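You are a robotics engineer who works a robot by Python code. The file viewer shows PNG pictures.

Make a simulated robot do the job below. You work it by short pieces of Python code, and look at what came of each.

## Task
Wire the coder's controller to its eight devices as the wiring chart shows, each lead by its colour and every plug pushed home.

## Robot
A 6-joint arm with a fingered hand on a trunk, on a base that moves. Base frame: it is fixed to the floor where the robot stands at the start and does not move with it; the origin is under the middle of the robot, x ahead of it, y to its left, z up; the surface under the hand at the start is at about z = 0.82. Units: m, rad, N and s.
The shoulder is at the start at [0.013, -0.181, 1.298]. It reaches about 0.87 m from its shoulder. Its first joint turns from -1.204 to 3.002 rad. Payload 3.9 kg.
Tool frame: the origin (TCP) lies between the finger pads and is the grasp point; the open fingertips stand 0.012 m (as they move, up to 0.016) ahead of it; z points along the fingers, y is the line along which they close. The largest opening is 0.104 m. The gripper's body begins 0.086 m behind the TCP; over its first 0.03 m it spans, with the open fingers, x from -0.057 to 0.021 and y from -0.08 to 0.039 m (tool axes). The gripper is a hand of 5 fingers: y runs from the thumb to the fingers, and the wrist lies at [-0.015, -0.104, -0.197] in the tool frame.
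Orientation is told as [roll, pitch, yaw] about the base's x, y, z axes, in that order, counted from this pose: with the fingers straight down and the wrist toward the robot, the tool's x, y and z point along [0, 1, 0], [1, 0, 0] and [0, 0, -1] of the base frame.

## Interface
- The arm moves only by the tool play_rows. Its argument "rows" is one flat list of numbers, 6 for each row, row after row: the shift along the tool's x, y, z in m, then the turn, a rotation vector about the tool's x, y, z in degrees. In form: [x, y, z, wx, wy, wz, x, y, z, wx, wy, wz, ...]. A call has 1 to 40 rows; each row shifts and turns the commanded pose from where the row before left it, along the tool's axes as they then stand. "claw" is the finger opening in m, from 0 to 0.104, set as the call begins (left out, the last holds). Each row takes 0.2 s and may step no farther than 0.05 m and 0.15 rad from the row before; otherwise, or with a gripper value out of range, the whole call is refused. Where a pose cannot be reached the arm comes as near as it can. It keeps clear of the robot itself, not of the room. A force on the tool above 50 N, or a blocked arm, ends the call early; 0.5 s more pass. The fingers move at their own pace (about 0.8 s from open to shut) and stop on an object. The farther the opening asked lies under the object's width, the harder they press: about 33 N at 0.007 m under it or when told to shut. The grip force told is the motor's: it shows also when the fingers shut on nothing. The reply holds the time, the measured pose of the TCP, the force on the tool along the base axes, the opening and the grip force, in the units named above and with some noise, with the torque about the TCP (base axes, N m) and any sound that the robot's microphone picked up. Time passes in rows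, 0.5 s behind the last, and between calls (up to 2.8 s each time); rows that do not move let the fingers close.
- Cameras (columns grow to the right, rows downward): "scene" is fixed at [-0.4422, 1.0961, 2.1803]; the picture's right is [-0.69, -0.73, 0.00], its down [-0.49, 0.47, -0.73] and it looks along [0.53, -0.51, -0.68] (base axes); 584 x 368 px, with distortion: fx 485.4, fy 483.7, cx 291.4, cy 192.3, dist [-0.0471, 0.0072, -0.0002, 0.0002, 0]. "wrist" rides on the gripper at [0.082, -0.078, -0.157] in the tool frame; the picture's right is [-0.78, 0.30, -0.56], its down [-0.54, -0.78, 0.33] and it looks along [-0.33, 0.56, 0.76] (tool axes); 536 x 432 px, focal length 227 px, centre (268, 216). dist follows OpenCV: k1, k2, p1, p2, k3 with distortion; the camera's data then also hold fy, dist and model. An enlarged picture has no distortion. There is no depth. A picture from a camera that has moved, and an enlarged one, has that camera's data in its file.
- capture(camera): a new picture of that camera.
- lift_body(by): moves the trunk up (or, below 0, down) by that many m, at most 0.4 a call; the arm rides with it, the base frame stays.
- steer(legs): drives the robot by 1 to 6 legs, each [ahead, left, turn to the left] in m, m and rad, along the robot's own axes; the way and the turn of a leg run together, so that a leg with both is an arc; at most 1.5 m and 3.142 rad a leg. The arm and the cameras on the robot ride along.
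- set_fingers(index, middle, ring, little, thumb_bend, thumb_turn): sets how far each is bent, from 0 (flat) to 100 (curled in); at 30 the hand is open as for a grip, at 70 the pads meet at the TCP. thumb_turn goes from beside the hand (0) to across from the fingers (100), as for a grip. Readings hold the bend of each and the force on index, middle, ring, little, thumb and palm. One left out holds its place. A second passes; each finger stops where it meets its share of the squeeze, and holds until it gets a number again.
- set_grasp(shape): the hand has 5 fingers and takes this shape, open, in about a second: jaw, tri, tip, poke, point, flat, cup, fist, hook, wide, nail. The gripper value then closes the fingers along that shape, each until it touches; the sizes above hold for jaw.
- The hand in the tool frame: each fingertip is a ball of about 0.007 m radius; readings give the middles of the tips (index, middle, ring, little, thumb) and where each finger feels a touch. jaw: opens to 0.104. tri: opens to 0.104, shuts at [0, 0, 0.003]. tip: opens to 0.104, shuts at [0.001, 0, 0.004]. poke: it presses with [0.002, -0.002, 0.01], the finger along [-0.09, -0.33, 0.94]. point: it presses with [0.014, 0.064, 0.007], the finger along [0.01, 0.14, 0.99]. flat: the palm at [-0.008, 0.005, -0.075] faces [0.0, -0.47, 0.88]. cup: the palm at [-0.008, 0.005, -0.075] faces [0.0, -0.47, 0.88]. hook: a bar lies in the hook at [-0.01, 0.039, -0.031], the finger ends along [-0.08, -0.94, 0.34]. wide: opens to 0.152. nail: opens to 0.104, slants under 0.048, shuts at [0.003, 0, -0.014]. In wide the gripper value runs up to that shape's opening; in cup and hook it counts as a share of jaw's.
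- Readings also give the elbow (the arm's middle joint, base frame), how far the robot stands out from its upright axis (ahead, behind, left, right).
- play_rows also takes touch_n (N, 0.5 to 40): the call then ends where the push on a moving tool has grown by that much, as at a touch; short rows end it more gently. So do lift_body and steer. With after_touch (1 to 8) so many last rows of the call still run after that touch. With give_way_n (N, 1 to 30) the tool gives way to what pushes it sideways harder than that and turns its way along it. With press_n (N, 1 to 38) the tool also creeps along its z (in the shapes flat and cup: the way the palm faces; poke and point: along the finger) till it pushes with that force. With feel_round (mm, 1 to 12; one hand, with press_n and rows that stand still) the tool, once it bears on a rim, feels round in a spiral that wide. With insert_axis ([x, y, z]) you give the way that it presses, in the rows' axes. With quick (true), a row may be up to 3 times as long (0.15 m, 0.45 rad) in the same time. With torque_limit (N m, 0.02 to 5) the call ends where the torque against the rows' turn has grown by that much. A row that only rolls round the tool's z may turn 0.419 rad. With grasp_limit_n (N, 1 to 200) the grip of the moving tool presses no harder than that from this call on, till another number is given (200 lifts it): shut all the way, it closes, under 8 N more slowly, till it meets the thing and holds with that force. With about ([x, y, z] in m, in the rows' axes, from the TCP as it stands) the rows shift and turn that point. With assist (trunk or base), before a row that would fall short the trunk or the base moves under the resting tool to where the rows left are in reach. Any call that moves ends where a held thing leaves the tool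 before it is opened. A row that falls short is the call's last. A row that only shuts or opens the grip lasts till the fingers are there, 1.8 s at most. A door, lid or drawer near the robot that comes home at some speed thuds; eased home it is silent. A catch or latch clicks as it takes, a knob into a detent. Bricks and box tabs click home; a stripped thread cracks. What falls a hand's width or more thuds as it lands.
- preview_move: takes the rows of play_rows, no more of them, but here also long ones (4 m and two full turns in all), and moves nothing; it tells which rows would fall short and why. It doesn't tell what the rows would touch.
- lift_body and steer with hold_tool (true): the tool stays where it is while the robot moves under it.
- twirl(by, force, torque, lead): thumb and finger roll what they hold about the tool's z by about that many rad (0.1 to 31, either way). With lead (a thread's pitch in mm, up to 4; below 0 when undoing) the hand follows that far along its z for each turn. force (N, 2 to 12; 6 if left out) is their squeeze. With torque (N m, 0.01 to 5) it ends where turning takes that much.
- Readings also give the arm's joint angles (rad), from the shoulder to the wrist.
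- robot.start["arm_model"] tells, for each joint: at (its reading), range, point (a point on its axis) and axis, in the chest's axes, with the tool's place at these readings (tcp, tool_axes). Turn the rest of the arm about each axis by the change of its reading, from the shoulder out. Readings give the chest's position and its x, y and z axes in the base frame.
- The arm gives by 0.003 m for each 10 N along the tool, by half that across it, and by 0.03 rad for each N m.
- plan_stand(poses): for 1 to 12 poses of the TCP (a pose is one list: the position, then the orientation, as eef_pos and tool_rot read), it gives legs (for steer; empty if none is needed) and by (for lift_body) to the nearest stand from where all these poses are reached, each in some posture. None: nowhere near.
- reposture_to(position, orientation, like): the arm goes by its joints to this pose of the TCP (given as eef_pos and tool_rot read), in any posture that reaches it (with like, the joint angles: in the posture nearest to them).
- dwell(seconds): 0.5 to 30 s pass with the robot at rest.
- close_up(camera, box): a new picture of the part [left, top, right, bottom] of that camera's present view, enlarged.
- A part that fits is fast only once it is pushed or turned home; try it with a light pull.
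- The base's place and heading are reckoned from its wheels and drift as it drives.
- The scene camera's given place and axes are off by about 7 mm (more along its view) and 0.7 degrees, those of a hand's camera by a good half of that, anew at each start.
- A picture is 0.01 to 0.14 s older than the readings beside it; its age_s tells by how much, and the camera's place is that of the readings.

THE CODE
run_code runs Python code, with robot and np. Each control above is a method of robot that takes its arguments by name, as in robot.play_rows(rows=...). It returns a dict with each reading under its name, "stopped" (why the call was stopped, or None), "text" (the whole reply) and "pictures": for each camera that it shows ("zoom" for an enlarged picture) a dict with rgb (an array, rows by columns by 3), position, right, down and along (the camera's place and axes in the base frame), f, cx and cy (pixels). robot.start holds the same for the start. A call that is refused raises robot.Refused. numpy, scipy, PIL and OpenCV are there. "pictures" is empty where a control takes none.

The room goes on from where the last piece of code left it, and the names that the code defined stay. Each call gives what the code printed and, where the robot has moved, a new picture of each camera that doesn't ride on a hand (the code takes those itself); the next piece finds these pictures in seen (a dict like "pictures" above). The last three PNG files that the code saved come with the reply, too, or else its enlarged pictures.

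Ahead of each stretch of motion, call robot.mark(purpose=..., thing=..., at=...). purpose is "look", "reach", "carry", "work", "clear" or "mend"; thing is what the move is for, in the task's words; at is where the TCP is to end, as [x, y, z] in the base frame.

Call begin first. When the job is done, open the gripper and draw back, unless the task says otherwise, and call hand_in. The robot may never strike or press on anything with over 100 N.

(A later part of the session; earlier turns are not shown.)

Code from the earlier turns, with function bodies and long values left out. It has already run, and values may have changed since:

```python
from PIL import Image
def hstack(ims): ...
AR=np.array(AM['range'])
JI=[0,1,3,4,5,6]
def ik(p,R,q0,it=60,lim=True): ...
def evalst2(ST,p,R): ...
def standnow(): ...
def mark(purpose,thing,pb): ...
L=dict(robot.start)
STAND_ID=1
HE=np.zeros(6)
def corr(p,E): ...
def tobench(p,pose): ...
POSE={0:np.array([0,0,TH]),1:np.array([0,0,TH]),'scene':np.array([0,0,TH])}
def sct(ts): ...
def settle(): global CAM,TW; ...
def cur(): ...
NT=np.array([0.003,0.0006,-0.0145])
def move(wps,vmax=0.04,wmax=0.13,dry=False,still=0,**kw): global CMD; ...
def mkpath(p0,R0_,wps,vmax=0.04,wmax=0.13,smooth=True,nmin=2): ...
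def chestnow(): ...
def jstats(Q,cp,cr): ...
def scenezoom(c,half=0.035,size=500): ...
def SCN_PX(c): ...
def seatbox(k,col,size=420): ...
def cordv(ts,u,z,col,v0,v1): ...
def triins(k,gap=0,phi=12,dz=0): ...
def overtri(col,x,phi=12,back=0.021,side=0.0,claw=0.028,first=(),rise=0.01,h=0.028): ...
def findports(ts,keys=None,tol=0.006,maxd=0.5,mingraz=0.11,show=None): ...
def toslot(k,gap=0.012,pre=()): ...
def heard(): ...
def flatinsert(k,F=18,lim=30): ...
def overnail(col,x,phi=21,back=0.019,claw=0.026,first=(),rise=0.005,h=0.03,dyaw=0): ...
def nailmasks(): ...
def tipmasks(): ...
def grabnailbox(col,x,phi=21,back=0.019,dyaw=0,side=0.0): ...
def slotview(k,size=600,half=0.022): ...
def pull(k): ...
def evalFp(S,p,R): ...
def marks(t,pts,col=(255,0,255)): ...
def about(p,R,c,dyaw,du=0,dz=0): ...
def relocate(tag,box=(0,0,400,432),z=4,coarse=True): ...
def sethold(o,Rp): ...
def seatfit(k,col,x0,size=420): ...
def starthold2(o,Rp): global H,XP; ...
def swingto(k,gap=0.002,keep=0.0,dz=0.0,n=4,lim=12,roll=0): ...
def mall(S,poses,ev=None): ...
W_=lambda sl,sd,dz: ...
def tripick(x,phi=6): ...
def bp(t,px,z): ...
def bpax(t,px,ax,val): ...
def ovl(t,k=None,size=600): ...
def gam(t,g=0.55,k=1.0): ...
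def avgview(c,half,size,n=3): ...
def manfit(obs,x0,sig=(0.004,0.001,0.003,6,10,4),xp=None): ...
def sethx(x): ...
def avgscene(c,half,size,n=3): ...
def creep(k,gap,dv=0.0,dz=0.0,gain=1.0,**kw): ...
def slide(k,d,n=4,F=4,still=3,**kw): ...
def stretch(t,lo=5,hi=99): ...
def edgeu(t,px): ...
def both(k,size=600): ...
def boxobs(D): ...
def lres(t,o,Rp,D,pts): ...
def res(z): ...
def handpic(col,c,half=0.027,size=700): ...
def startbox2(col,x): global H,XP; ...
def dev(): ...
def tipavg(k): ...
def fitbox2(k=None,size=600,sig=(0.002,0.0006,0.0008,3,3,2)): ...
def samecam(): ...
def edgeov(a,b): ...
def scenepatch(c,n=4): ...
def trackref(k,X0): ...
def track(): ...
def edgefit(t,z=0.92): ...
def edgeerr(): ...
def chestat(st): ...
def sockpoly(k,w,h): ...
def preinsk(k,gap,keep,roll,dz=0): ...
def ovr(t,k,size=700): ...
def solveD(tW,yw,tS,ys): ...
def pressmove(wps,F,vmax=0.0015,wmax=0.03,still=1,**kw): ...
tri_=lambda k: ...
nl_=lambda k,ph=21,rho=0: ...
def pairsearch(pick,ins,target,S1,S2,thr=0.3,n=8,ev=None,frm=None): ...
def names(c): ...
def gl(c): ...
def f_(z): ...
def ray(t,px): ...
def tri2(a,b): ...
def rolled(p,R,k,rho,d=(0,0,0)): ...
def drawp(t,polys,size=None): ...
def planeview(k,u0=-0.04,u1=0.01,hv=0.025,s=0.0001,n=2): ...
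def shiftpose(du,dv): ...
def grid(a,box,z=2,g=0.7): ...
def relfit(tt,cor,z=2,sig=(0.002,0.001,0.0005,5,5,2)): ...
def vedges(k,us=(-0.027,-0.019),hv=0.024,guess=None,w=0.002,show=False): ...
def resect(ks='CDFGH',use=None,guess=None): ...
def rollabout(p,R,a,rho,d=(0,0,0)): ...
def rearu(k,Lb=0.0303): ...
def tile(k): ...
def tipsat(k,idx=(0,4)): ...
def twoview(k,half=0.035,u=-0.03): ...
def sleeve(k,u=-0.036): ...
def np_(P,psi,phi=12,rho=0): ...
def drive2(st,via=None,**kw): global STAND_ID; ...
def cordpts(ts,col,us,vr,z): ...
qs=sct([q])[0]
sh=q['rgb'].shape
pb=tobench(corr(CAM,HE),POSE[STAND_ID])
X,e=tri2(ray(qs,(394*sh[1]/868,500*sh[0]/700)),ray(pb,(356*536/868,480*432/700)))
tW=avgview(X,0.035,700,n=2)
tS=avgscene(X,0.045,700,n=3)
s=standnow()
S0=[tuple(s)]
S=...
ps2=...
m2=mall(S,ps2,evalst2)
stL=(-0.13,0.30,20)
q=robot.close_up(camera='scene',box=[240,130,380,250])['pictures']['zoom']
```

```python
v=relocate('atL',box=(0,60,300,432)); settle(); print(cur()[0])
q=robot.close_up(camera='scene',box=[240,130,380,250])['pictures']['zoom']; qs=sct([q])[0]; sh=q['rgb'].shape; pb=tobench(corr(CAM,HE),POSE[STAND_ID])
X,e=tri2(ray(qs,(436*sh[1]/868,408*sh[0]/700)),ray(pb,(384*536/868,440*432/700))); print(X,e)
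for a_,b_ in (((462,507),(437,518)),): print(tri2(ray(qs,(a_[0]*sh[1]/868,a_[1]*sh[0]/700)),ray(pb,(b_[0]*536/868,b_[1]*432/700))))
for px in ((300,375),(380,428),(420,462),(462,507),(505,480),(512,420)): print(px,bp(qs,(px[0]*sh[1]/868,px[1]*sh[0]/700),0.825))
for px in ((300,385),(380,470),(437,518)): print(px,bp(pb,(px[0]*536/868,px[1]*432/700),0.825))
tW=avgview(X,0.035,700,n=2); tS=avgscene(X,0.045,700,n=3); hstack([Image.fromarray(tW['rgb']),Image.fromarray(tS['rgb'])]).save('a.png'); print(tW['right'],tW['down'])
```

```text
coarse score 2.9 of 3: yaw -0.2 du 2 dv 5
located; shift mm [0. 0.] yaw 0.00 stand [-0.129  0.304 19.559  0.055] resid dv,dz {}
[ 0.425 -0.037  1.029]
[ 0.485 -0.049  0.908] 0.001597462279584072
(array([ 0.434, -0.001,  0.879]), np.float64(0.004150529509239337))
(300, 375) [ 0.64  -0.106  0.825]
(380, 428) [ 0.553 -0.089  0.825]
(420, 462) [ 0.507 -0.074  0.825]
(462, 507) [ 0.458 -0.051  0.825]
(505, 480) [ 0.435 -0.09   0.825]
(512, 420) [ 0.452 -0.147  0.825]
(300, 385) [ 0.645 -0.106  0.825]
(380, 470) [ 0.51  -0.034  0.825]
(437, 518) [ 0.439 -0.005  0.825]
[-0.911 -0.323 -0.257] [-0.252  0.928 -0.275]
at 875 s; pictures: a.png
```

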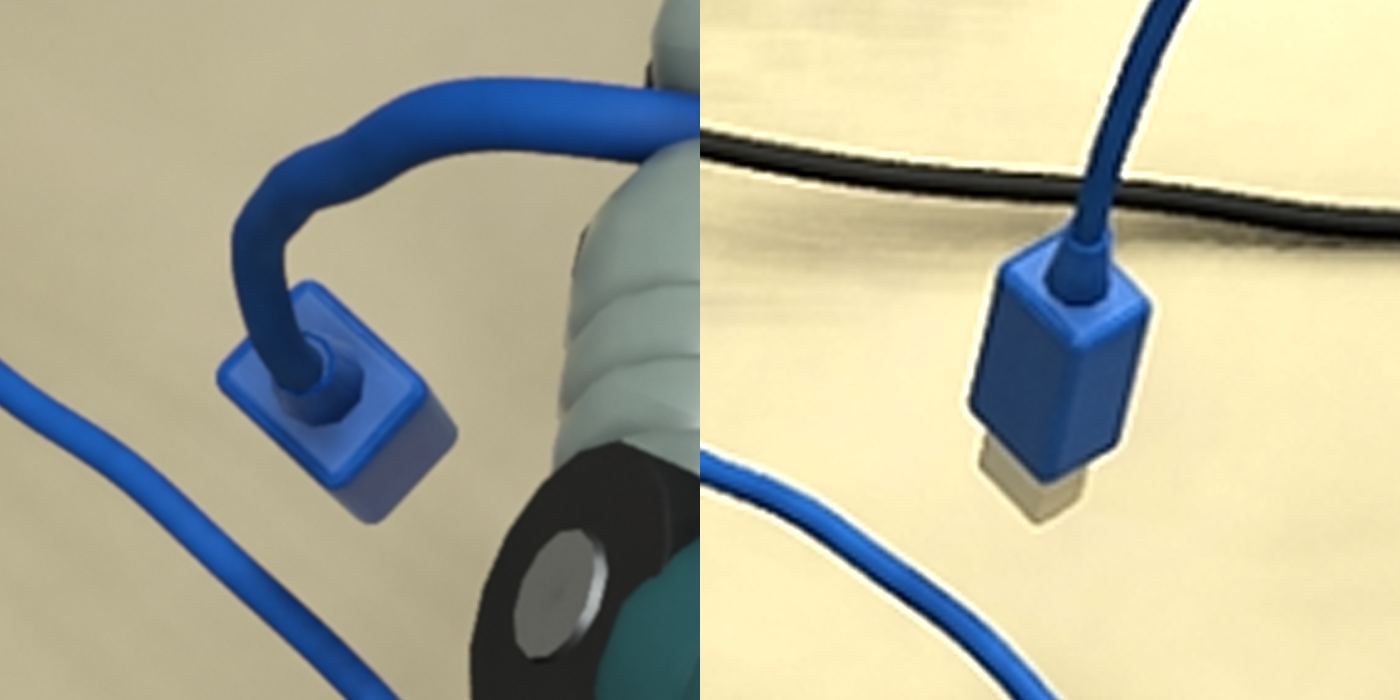

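```python
s=standnow(); S0=[tuple(s)]
for psi in (20,35,50,65):
  for phi,rho in ((25,0),(25,15),(25,30),(40,15),(40,30),(10,30)):
    print(psi,phi,rho,[float(mall(S0,[np_(P,psi,phi,rho)],evalst2)[0].round(2)) for P in ((0.36,0.06,1.01),(0.355,0.06,0.965),(0.36,0.01,0.92),(0.36,-0.035,0.87))],float(mall(S0,[np_((0.385,0.10,0.827),psi+25,21)],evalst2)[0].round(2)))
```

```text
20 25 0 [0.27, 0.2, 0.46, 0.57] 0.09
20 25 15 [0.31, 0.4, 0.54, 0.73] 0.09
20 25 30 [-0.05, 0.31, 0.4, 0.62] 0.09
20 40 15 [0.28, 0.39, 0.56, 0.61] 0.09
20 40 30 [-1.0, 0.34, 0.46, 0.61] 0.09
20 10 30 [0.25, 0.3, 0.47, 0.62] 0.09
35 25 0 [0.31, 0.41, 0.57, 0.73] 0.24
35 25 15 [0.15, 0.37, 0.48, 0.7] 0.24
35 25 30 [-1.0, 0.21, 0.33, 0.57] 0.24
35 40 15 [-0.06, 0.38, 0.49, 0.54] 0.24
35 40 30 [-1.0, 0.09, 0.29, 0.44] 0.24
35 10 30 [0.23, 0.38, 0.47, 0.6] 0.24
50 25 0 [0.17, 0.39, 0.53, 0.6] 0.4
50 25 15 [-1.0, 0.25, 0.37, 0.57] 0.4
50 25 30 [-1.0, 0.14, 0.32, 0.52] 0.4
50 40 15 [-1.0, 0.12, 0.27, 0.33] 0.4
50 40 30 [-1.0, -1.0, 0.18, 0.33] 0.4
50 10 30 [0.24, 0.39, 0.47, 0.59] 0.4
65 25 0 [-1.0, 0.23, 0.32, 0.37] 0.55
65 25 15 [-1.0, 0.07, 0.27, 0.45] 0.55
65 25 30 [-1.0, 0.19, 0.36, 0.52] 0.55
65 40 15 [-1.0, -1.0, 0.15, 0.2] 0.55
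65 40 30 [-1.0, -1.0, 0.25, 0.4] 0.55
65 10 30 [0.27, 0.41, 0.49, 0.59] 0.55
at 875 s; pictures: none, as the robot has not moved
```

```python
mark('carry','blue lead, free end',np_((0.365,-0.035,0.87),62,12,30)[0])
move([np_((0.375,0.015,1.035),25,24,12)+(0.015,),np_((0.345,0.06,1.012),60,12,27)+(0.015,)],wmax=0.09,still=2); settle()
def pair(box=(240,130,380,270)):
    global q,qs,pb
    q=robot.close_up(camera='scene',box=list(box))['pictures']['zoom']; qs=sct([q])[0]; pb=tobench(corr(CAM,HE),POSE[STAND_ID]); sh=q['rgb'].shape
    hstack([Image.fromarray(CAM['rgb']).resize((868,700)),Image.fromarray(q['rgb']).resize((int(700*sh[1]/sh[0]),700))]).save('a.png')
def tripx(a,b):
    k=q['rgb'].shape[0]/700; return tri2(ray(pb,(a[0]*432/700,a[1]*432/700)),ray(qs,((b[0]-868)*k,b[1]*k)))
pair()
```

```text
NOT MOVED 0.2848242391603022 0.023867205484611336 1.1037836201073257 would fall short: row 9 (row 9: the arm can't take that pose from this posture; short by 0.005 m and 0.07 rad; another posture of the arm reaches the last pose; with assist the robot looks for a place from which the rows are in reach)
fingertips at the last pose, as now bent (base frame): [[0.306, 0.166, 1.01], [0.316, 0.144, 1.05], [0.312, 0.126, 1.054], [0.31, 0.113, 1.056], [0.293, 0.167, 1.017]]
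Traceback (most recent call last):
  File "code461", line 2, in <module>
    move([np_((0.375,0.015,1.035),25,24,12)+(0.015,),np_((0.345,0.06,1.012),60,12,27)+(0.015,)],wmax=0.09,still=2); settle()
    ~~~~^^^^^^^^^^^^^^^^^^^^^^^^^^^^^^^^^^^^^^^^^^^^^^^^^^^^^^^^^^^^^^^^^^^^^^^^^^^^^^^^^^^^^^^^^^^^^^^^^^^^^^^^^^
  File "code51", line 10, in move
    print('NOT MOVED',mg,we,ez,pv['text']); raise Stop('path')
                                            ^^^^^^^^^^^^^^^^^^
Stop: path
at 875 s; pictures: scene
```

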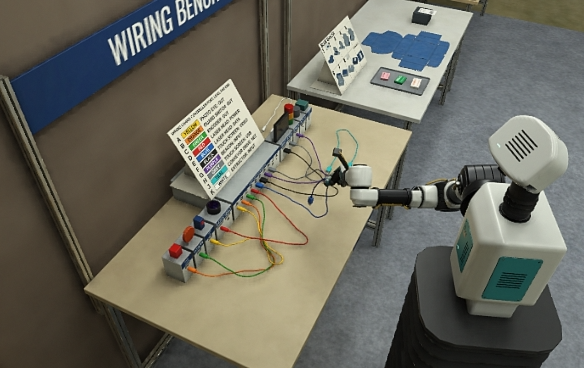

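```python
print(np.round(L['joint angles'],2))
p,R=cur(); cp,cr=chestnow()
def pathq(wps):
    path=mkpath(p,R,wps,0.02,0.08); q_=np.array(L['joint angles'],float); Q=[];E=[]
    for pp,RR in path:
        q_,e=ik(cr.T@(pp-cp),cr.T@RR,q_); Q.append(q_.copy()); E.append(e)
    Q=np.array(Q); st=jstats(Q,cp,cr); return Q,st,max(E)
for psi,phi,rho in ((35,25,15),(35,25,25),(45,25,20),(50,25,10),(50,20,0),(60,20,0),(25,25,30),(40,15,20)):
    wps=[np_((0.385,0.005,1.02),psi/2,(phi+42)/2,5),np_((0.36,0.05,0.98),psi,phi,rho*0.5),np_((0.36,0.01,0.92),psi,phi,rho),np_((0.355,-0.035,0.87),psi,phi,rho)]
    Q,st,e=pathq(wps); print(psi,phi,rho,'sv',st[2].min().round(3),'flips',(np.diff(np.sign(st[5]))!=0).sum(),'err',np.round(e,4),Q[-1][JI].round(2),np.minimum(Q-AR[:,0],AR[:,1]-Q)[:,JI].min().round(2))
```

```text
[-0.14  0.73  0.    2.   -0.09 -1.57  2.43]
35 25 15 sv 0.052 flips 0 err 0.0 [-0.44  0.8   1.78  0.28 -0.92  1.87] 0.37
35 25 25 sv 0.049 flips 0 err 0.0 [-0.43  0.91  1.76  0.59 -0.9   1.81] 0.36
45 25 20 sv 0.04 flips 0 err 0.0 [-0.46  0.91  1.75  0.56 -0.82  1.65] 0.35
50 25 10 sv 0.036 flips 0 err 0.0 [-0.5   0.85  1.76  0.31 -0.73  1.65] 0.36
50 20 0 sv 0.04 flips 0 err 0.0 [-0.47  0.73  1.76  0.   -0.79  1.66] 0.37
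60 20 0 sv 0.025 flips 0 err 0.0 [-0.51  0.81  1.74  0.11 -0.64  1.52] 0.36
25 25 30 sv 0.054 flips 0 err 0.0 [-0.42  0.91  1.77  0.63 -0.95  1.98] 0.38
40 15 20 sv 0.049 flips 0 err 0.0 [-0.33  0.84  1.75  0.52 -1.11  1.57] 0.38
at 875 s; pictures: none, as the robot has not moved
```

```python
def pair(box=(240,130,380,270)):
    global q,qs,pb
    q=robot.close_up(camera='scene',box=list(box))['pictures']['zoom']; qs=sct([q])[0]; pb=tobench(corr(CAM,HE),POSE[STAND_ID]); sh=q['rgb'].shape
    hstack([Image.fromarray(CAM['rgb']).resize((868,700)),Image.fromarray(q['rgb']).resize((int(700*sh[1]/sh[0]),700))]).save('a.png')
def tripx(a,b):
    k=q['rgb'].shape[0]/700; return tri2(ray(pb,(a[0]*432/700,a[1]*432/700)),ray(qs,((b[0]-868)*k,b[1]*k)))
move([np_((0.38,0.005,1.027),22,31,8)+(0.015,),np_((0.352,0.055,1.0),45,21,15)+(0.015,)],wmax=0.09,still=2); settle()
pair()
```

```text
t 879.2 stop None tcp [351.2  59.3 986.6] rd-cam [ 0.5 -1.2 -0.8] F [-1.2 -0.  -0.6] w 0.0 g 6.2 ff 0.1 0.0
    ['mean force: [-0.13, 0.01, -0.16]']
    miss mm [ 0.6 -0.4  0.5] deg [-0.11  0.18 -0.16] margin 0.30
at 879 s; pictures: scene, a.png
```

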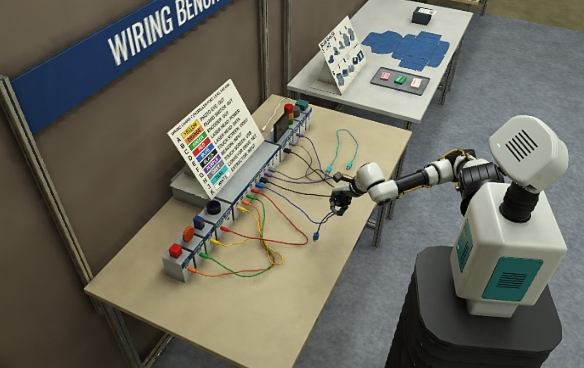

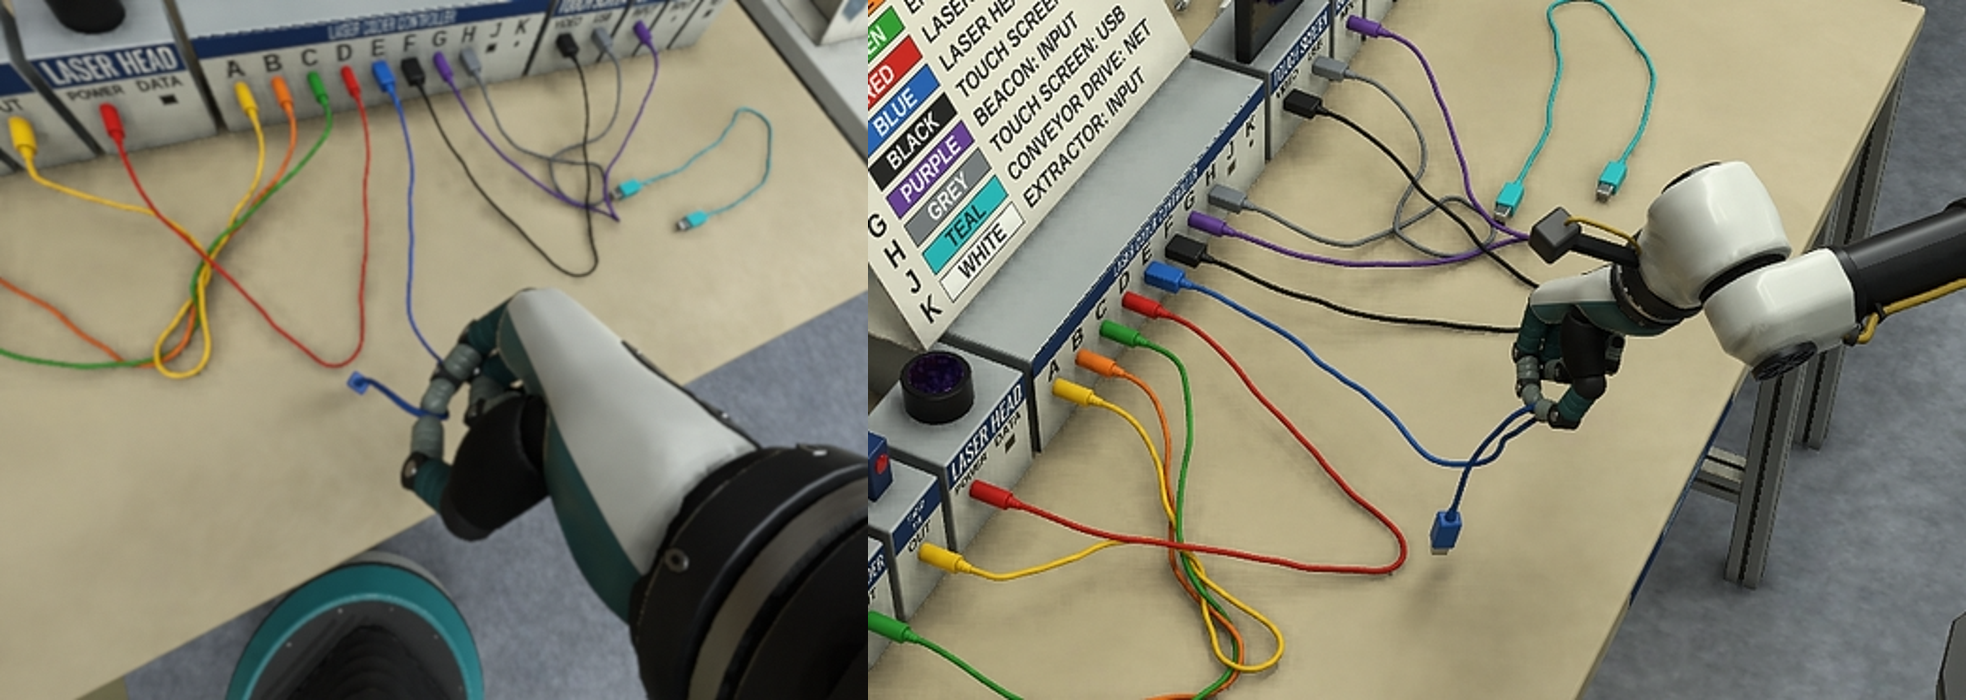

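```python
X,e=tripx((356,383),(1445,530)); print(X,e)
tW=avgview(X,0.025,700,n=2); tS=avgscene(X,0.045,700,n=3); hstack([Image.fromarray(tW['rgb']),Image.fromarray(tS['rgb'])]).save('a.png'); print(tW['right'],tW['down'],tS['right'])
```

```text
[0.407 0.079 0.868] 0.0018984122861170397
[-0.359 -0.933 -0.036] [-0.914  0.359 -0.189] [-0.916 -0.4    0.04 ]
at 880 s; pictures: a.png
```

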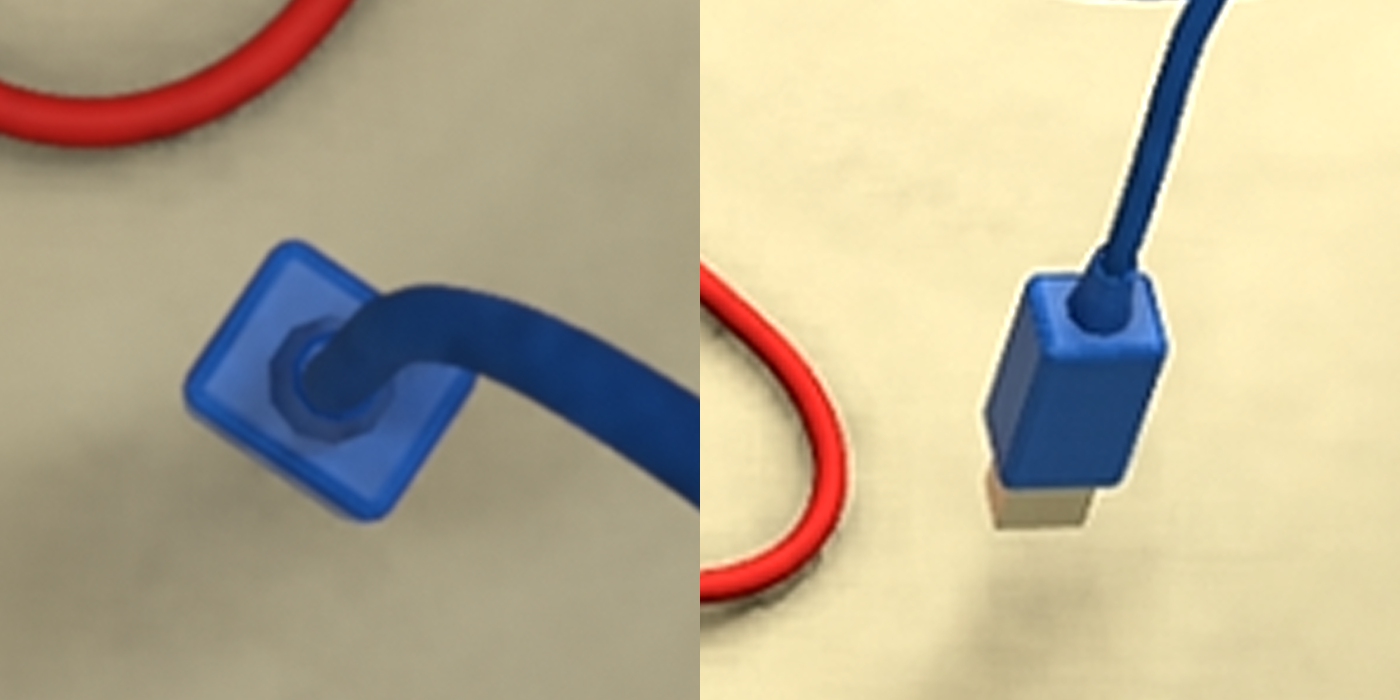

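```python
move([np_((0.35,0.045,0.972),43,20,18)+(0.012,),np_((0.35,0.0,0.93),40,18,22)+(0.012,),np_((0.345,-0.045,0.882),38,16,22)+(0.012,),np_((0.34,-0.078,0.85),36,14,20)+(0.01,)],still=1); settle()
pair()
```

```text
t 885.0 stop None tcp [337.6 -74.1 834.6] rd-cam [ 2.1 -0.8  0.5] F [-0.9 -0.4 -0.3] w 0.0 g 6.3 ff 0.0 0.0
    miss mm [ 0.5 -1.  -1.7] deg [ 0.04 -0.32  0.11] margin 0.31
at 885 s; pictures: scene, a.png
```

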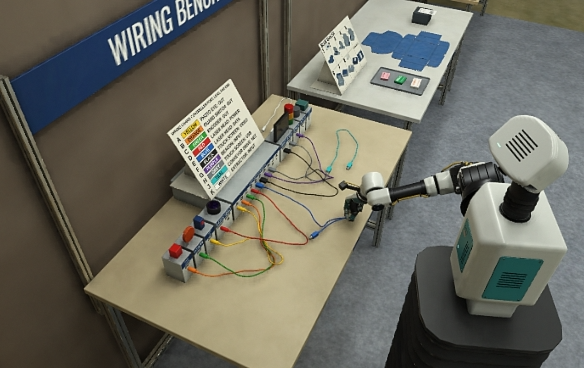

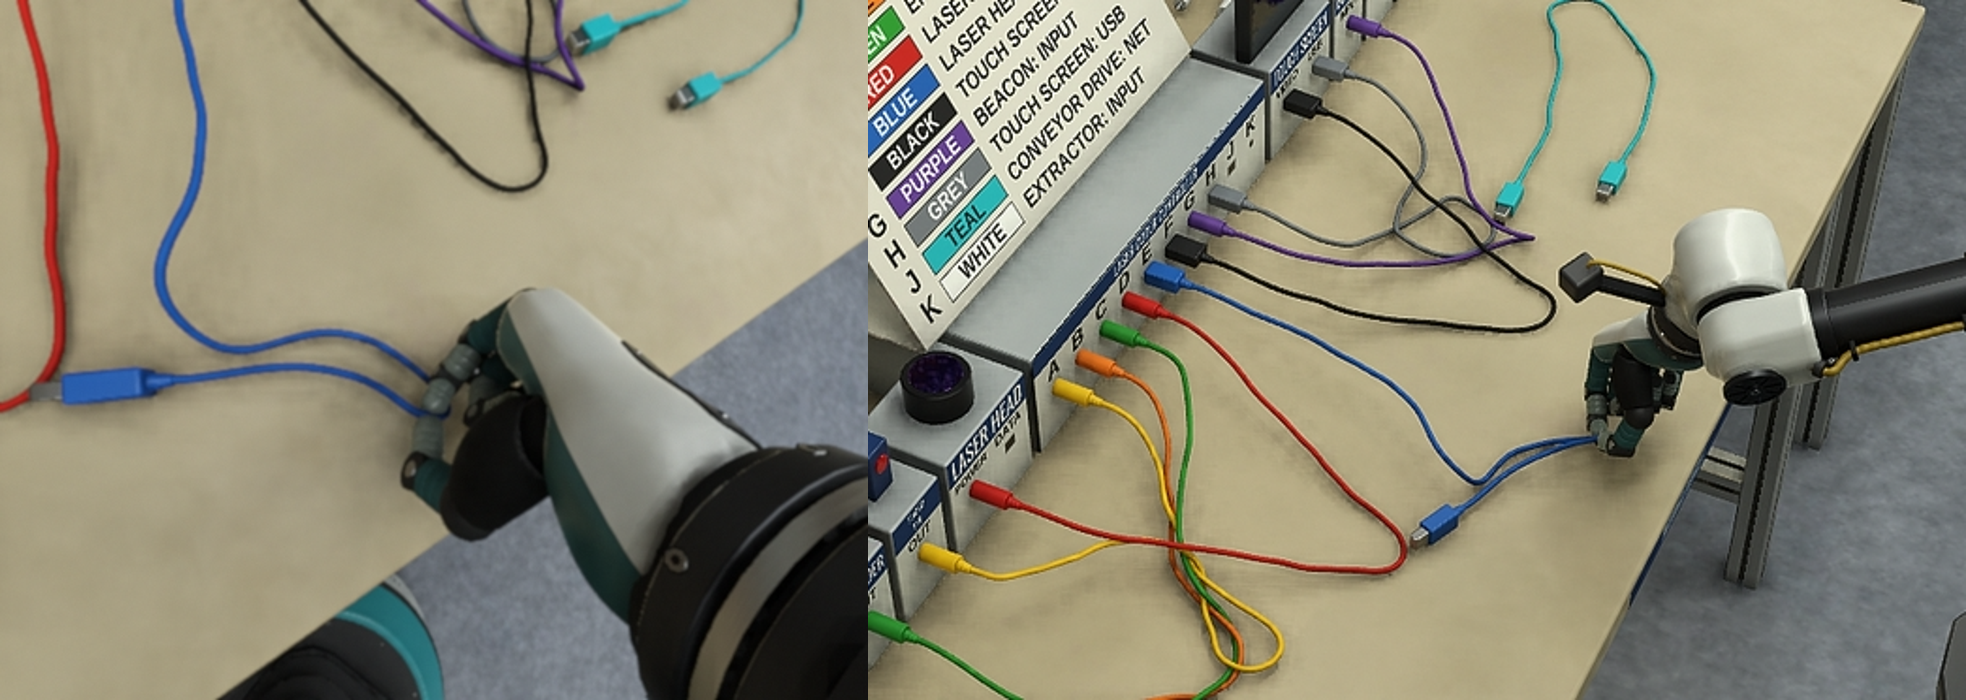

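```python
X=bp(pb,(100*432/700,386*432/700),0.83); print(X)
tW=avgview(X,0.035,700,n=2); tS=avgscene(X,0.04,700,n=3); hstack([Image.fromarray(tW['rgb']),Image.fromarray(tS['rgb'])]).save('a.png'); print(tW['position'])
p,R=cur(); c=p+R@NT; hstack([Image.fromarray(gam(avgview(c,0.04,700,n=1),0.7)['rgb']),Image.fromarray(avgscene(c,0.07,700,n=2)['rgb'])]).save('b.png')
```

```text
[0.428 0.048 0.83 ]
[ 0.363 -0.043  1.03 ]
at 885 s; pictures: a.png, b.png
```

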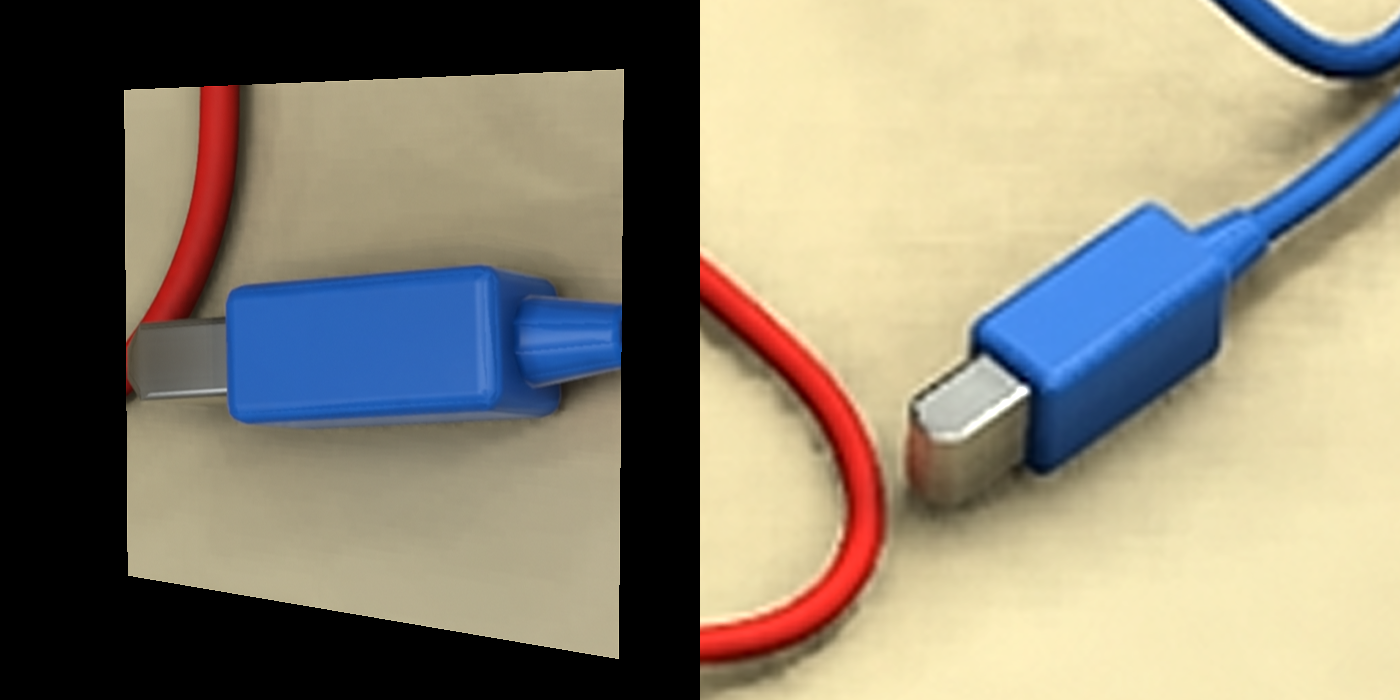

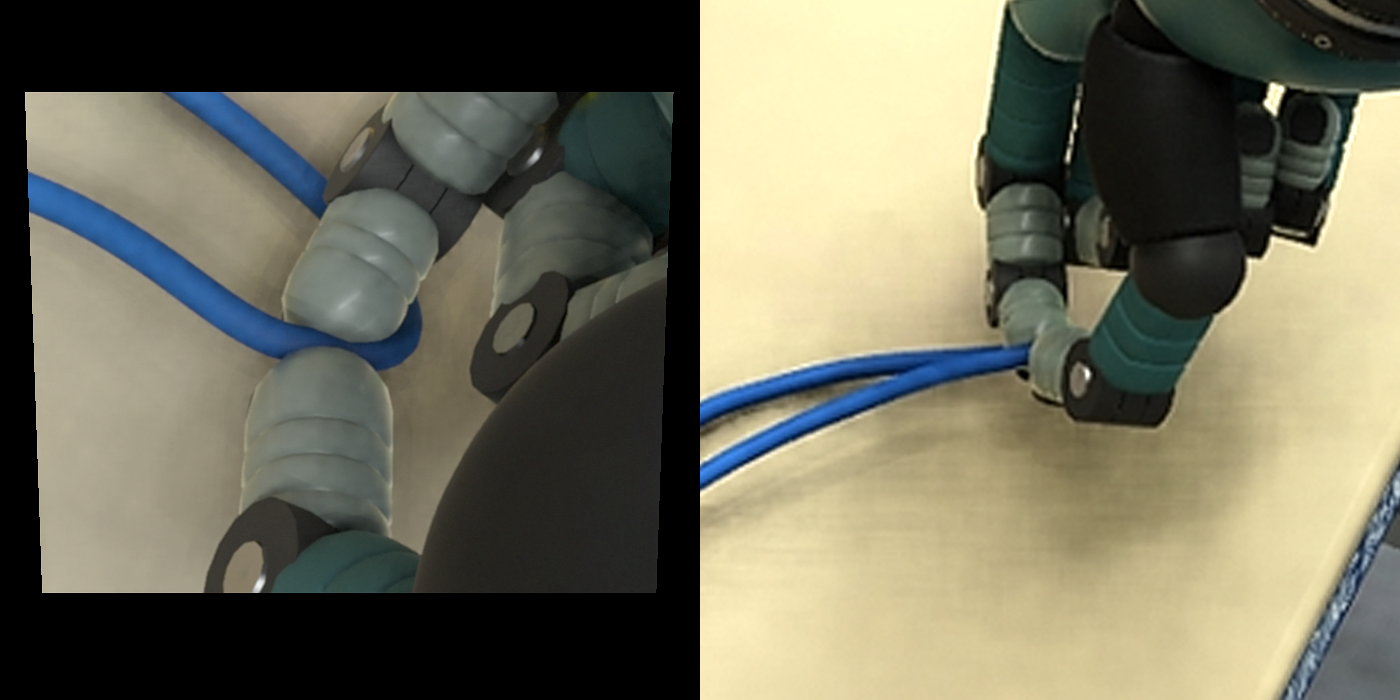

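```python
p,R=cur(); cp,cr=chestnow()
wps=[np_((0.332,-0.09,0.85),36,14,0)+(0.006,),np_((0.322,-0.104,0.85),36,14,-24)+(0.006,)]
Q,st,e=pathq([w[:2] for w in wps]); print(st[2].min(),e,Q[-1].round(2))
move(wps,wmax=0.12,still=1); settle()
pair()
X=np.array([0.41,0.025,0.83]); tW=avgview(X,0.035,700,n=1); tS=avgscene(X,0.05,700,n=2); hstack([Image.fromarray(tW['rgb']),Image.fromarray(tS['rgb'])]).save('b.png')
```

```text
0.08017365576516386 6.416128265195622e-06 [-0.47  0.54  0.    1.51 -0.79 -0.89  2.13]
t 887.4 stop None tcp [ 324.7 -108.4  838. ] rd-cam [ 2.1 -1.8 -0.1] F [ 0.2 -0.8 -0.1] w 0.0 g 6.4 ff 0.0 0.0
    miss mm [-1.  -0.3  1.8] deg [0.31 0.08 0.3 ] margin 0.67
at 887 s; pictures: scene, a.png, b.png
```

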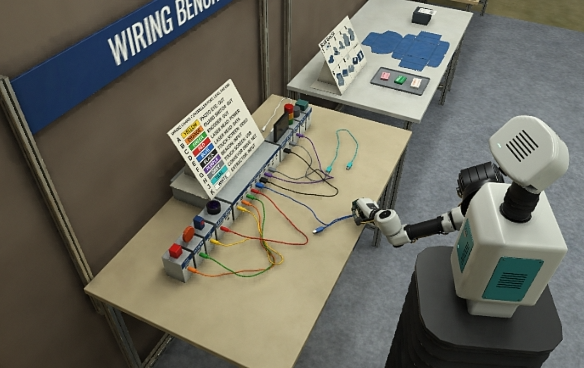

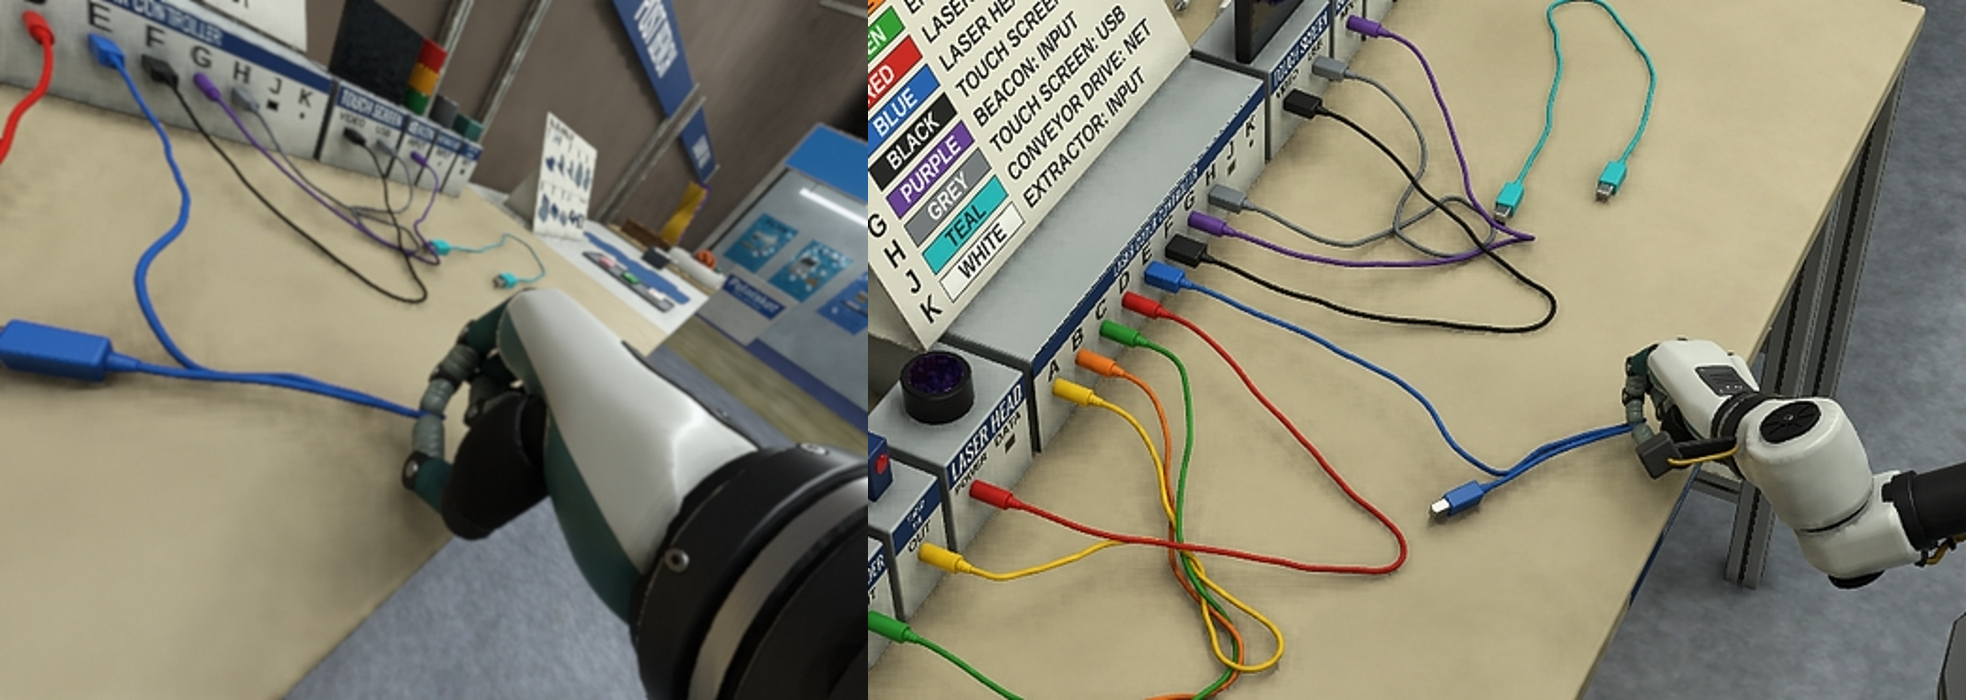

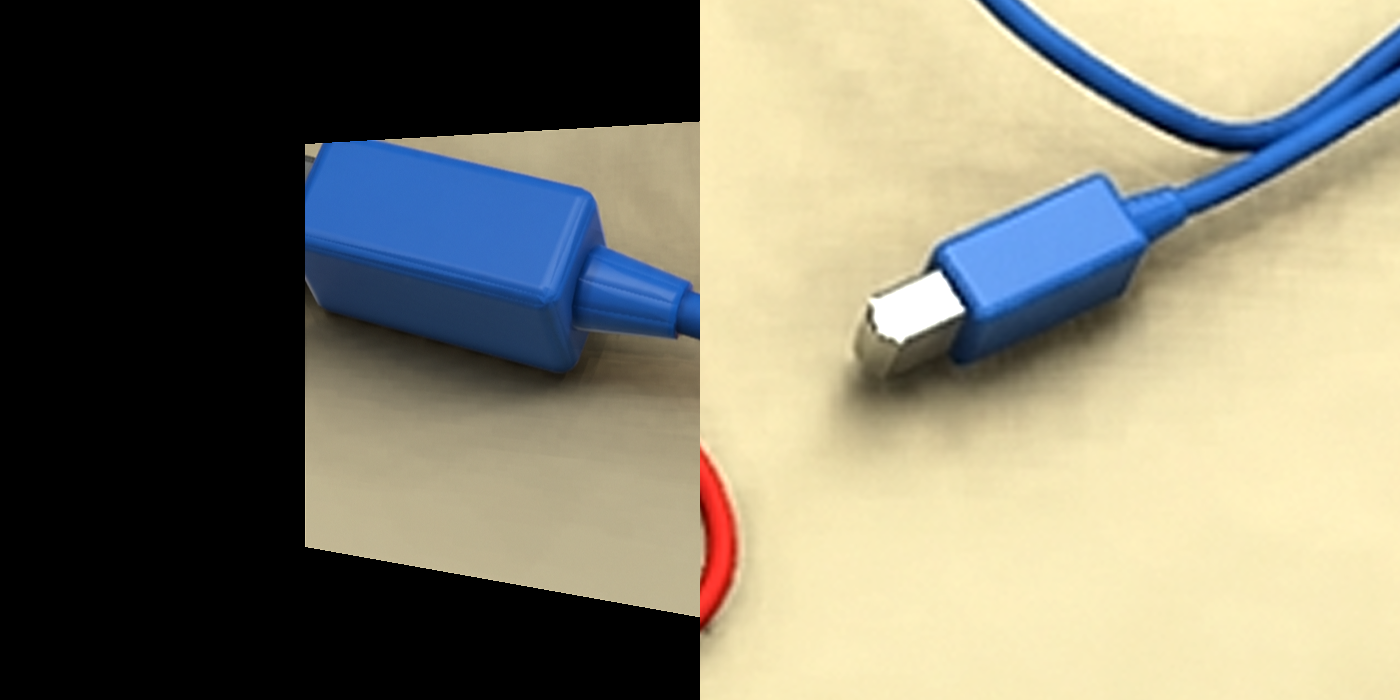

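```python
p,R=cur(); cp,cr=chestnow()
wps=[np_((0.323,-0.103,0.86),36,14,-34)+(0.006,),np_((0.324,-0.10,0.872),36,14,-50)+(0.006,)]
Q,st,e=pathq([w[:2] for w in wps]); print(st[2].min(),e,Q[-1].round(2),st[3][-1].round(3),st[4].min())
move(wps,wmax=0.1,still=1,touch_n=6); settle()
pair()
X=np.array([0.405,0.02,0.83]); tS=avgscene(X,0.05,700,n=2); Image.fromarray(tS['rgb']).save('b.png')
```

```text
0.08192763708074183 1.9136715703733213e-06 [-0.39  0.45  0.    1.26 -1.45 -1.05  2.48] [[-0.086  0.2    1.352]
 [-0.063  0.134  1.352]
 [-0.096 -0.028  1.064]
 [-0.034 -0.033  0.984]
 [ 0.157  0.026  0.903]
 [ 0.197 -0.012  0.901]] 0.15185156561092544
t 889.1 stop None tcp [ 332.5 -109.6  861.5] rd-cam [ 1.6  0.6 -0.3] F [ 0.8 -0.5 -0.9] w 0.0 g 6.5 ff 0.0 0.0
    miss mm [ 1.6 -1.1 -0.6] deg [-0.2   0.01 -0.27] margin 0.52
at 889 s; pictures: scene, a.png, b.png
```

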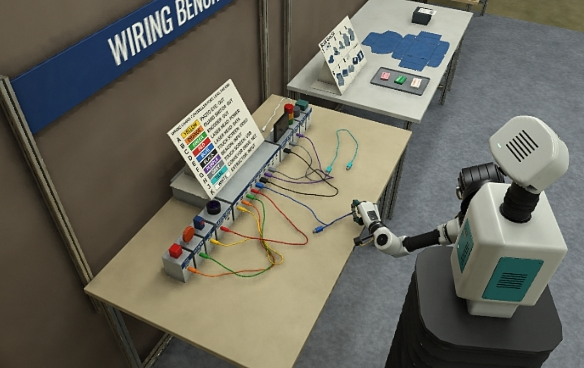

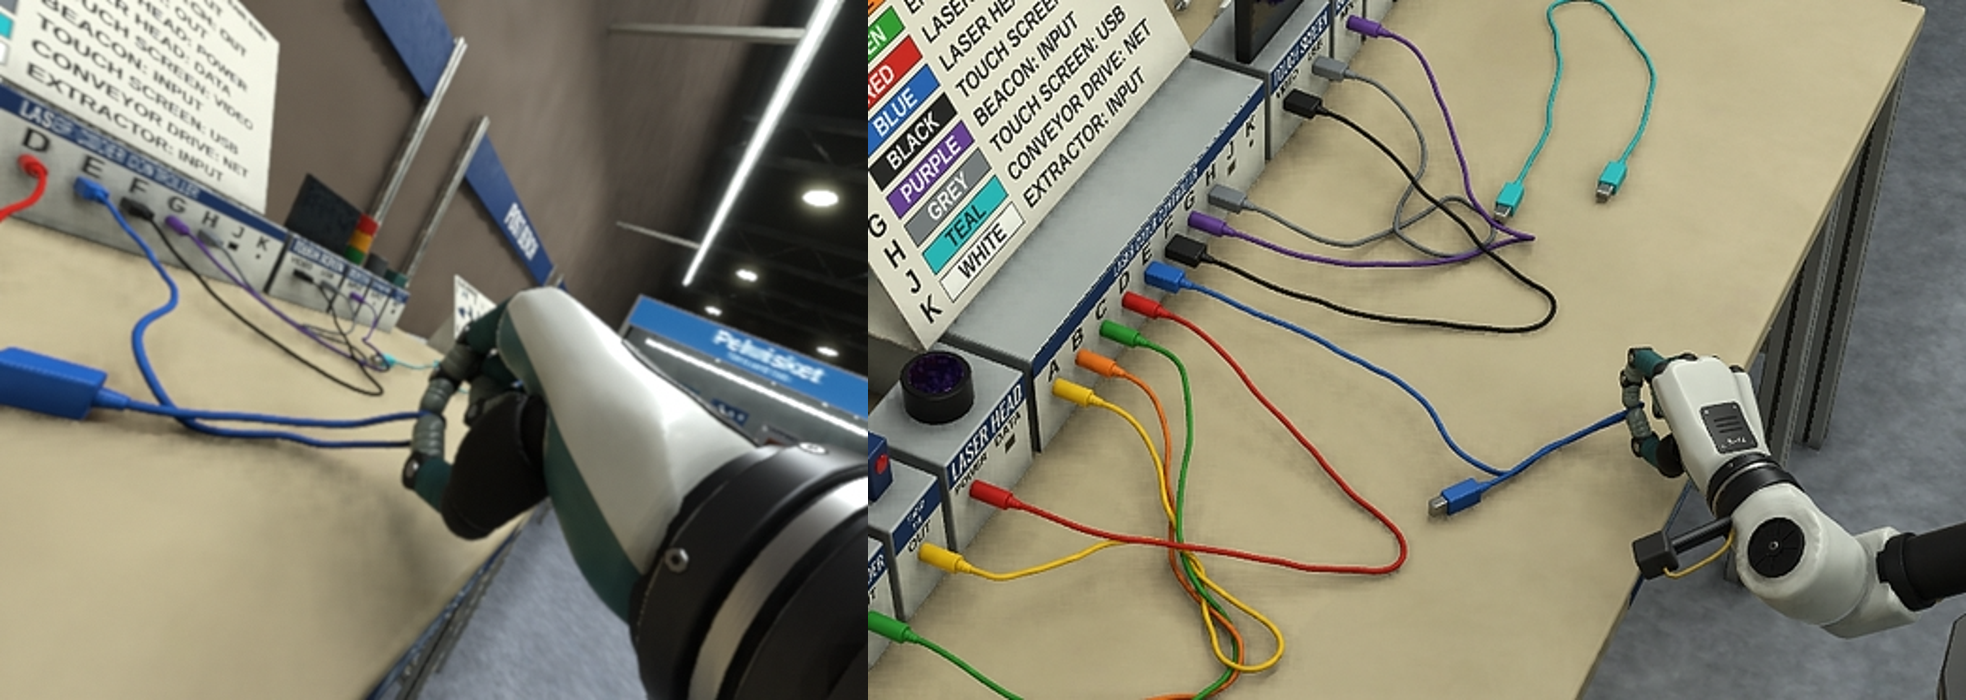

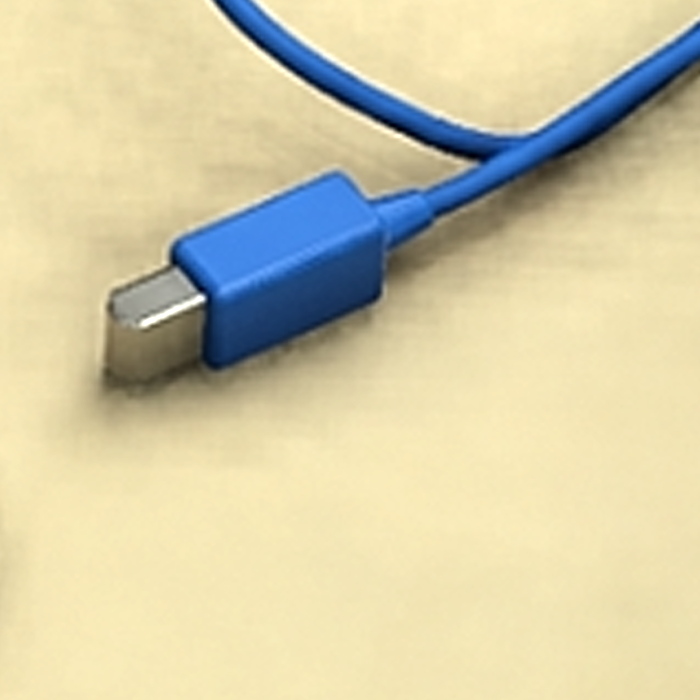

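```python
move([np_((0.323,-0.10,0.856),36,14,-22)+(0.008,),np_((0.322,-0.10,0.838),36,14,0)+(0.008,)],wmax=0.14)
mark('mend','blue lead plug lying on its narrow side',np_((0.405,0.015,0.835),50,10,0)[0])
move([np_((0.322,-0.10,0.842),36,14,0)+(0.004,),np_((0.325,-0.095,0.87),38,14,0)+(0.015,),np_((0.385,-0.005,0.89),48,10,0)+(0.025,)],claw=0.034,still=1); settle()
pair()
X=np.array([0.405,0.02,0.83]); tW=avgview(X,0.04,700,n=1); tS=avgscene(X,0.06,700,n=2); hstack([Image.fromarray(tW['rgb']),Image.fromarray(tS['rgb'])]).save('b.png')
```

```text
t 891.1 stop None tcp [322.1 -98.3 823.9] rd-cam [ 2.  -1.1 -0.2] F [-1.2 -0.5  0.2] w 0.0 g 6.0 ff 0.0 0.1
    miss mm [-0.   0.8  0.7] deg [0.05 0.15 0.14] margin 0.56
t 893.2 stop None tcp [383.4  -4.8 873.7] rd-cam [ 0.6 -0.6  0.5] F [ 0.5  0.4 -0.5] w 0.0347 g 0.1 ff 0.0 0.0
    miss mm [-0.9  0.2 -1.5] deg [-0.08  0.21 -0.39] margin 0.61
at 893 s; pictures: scene, a.png, b.png
```

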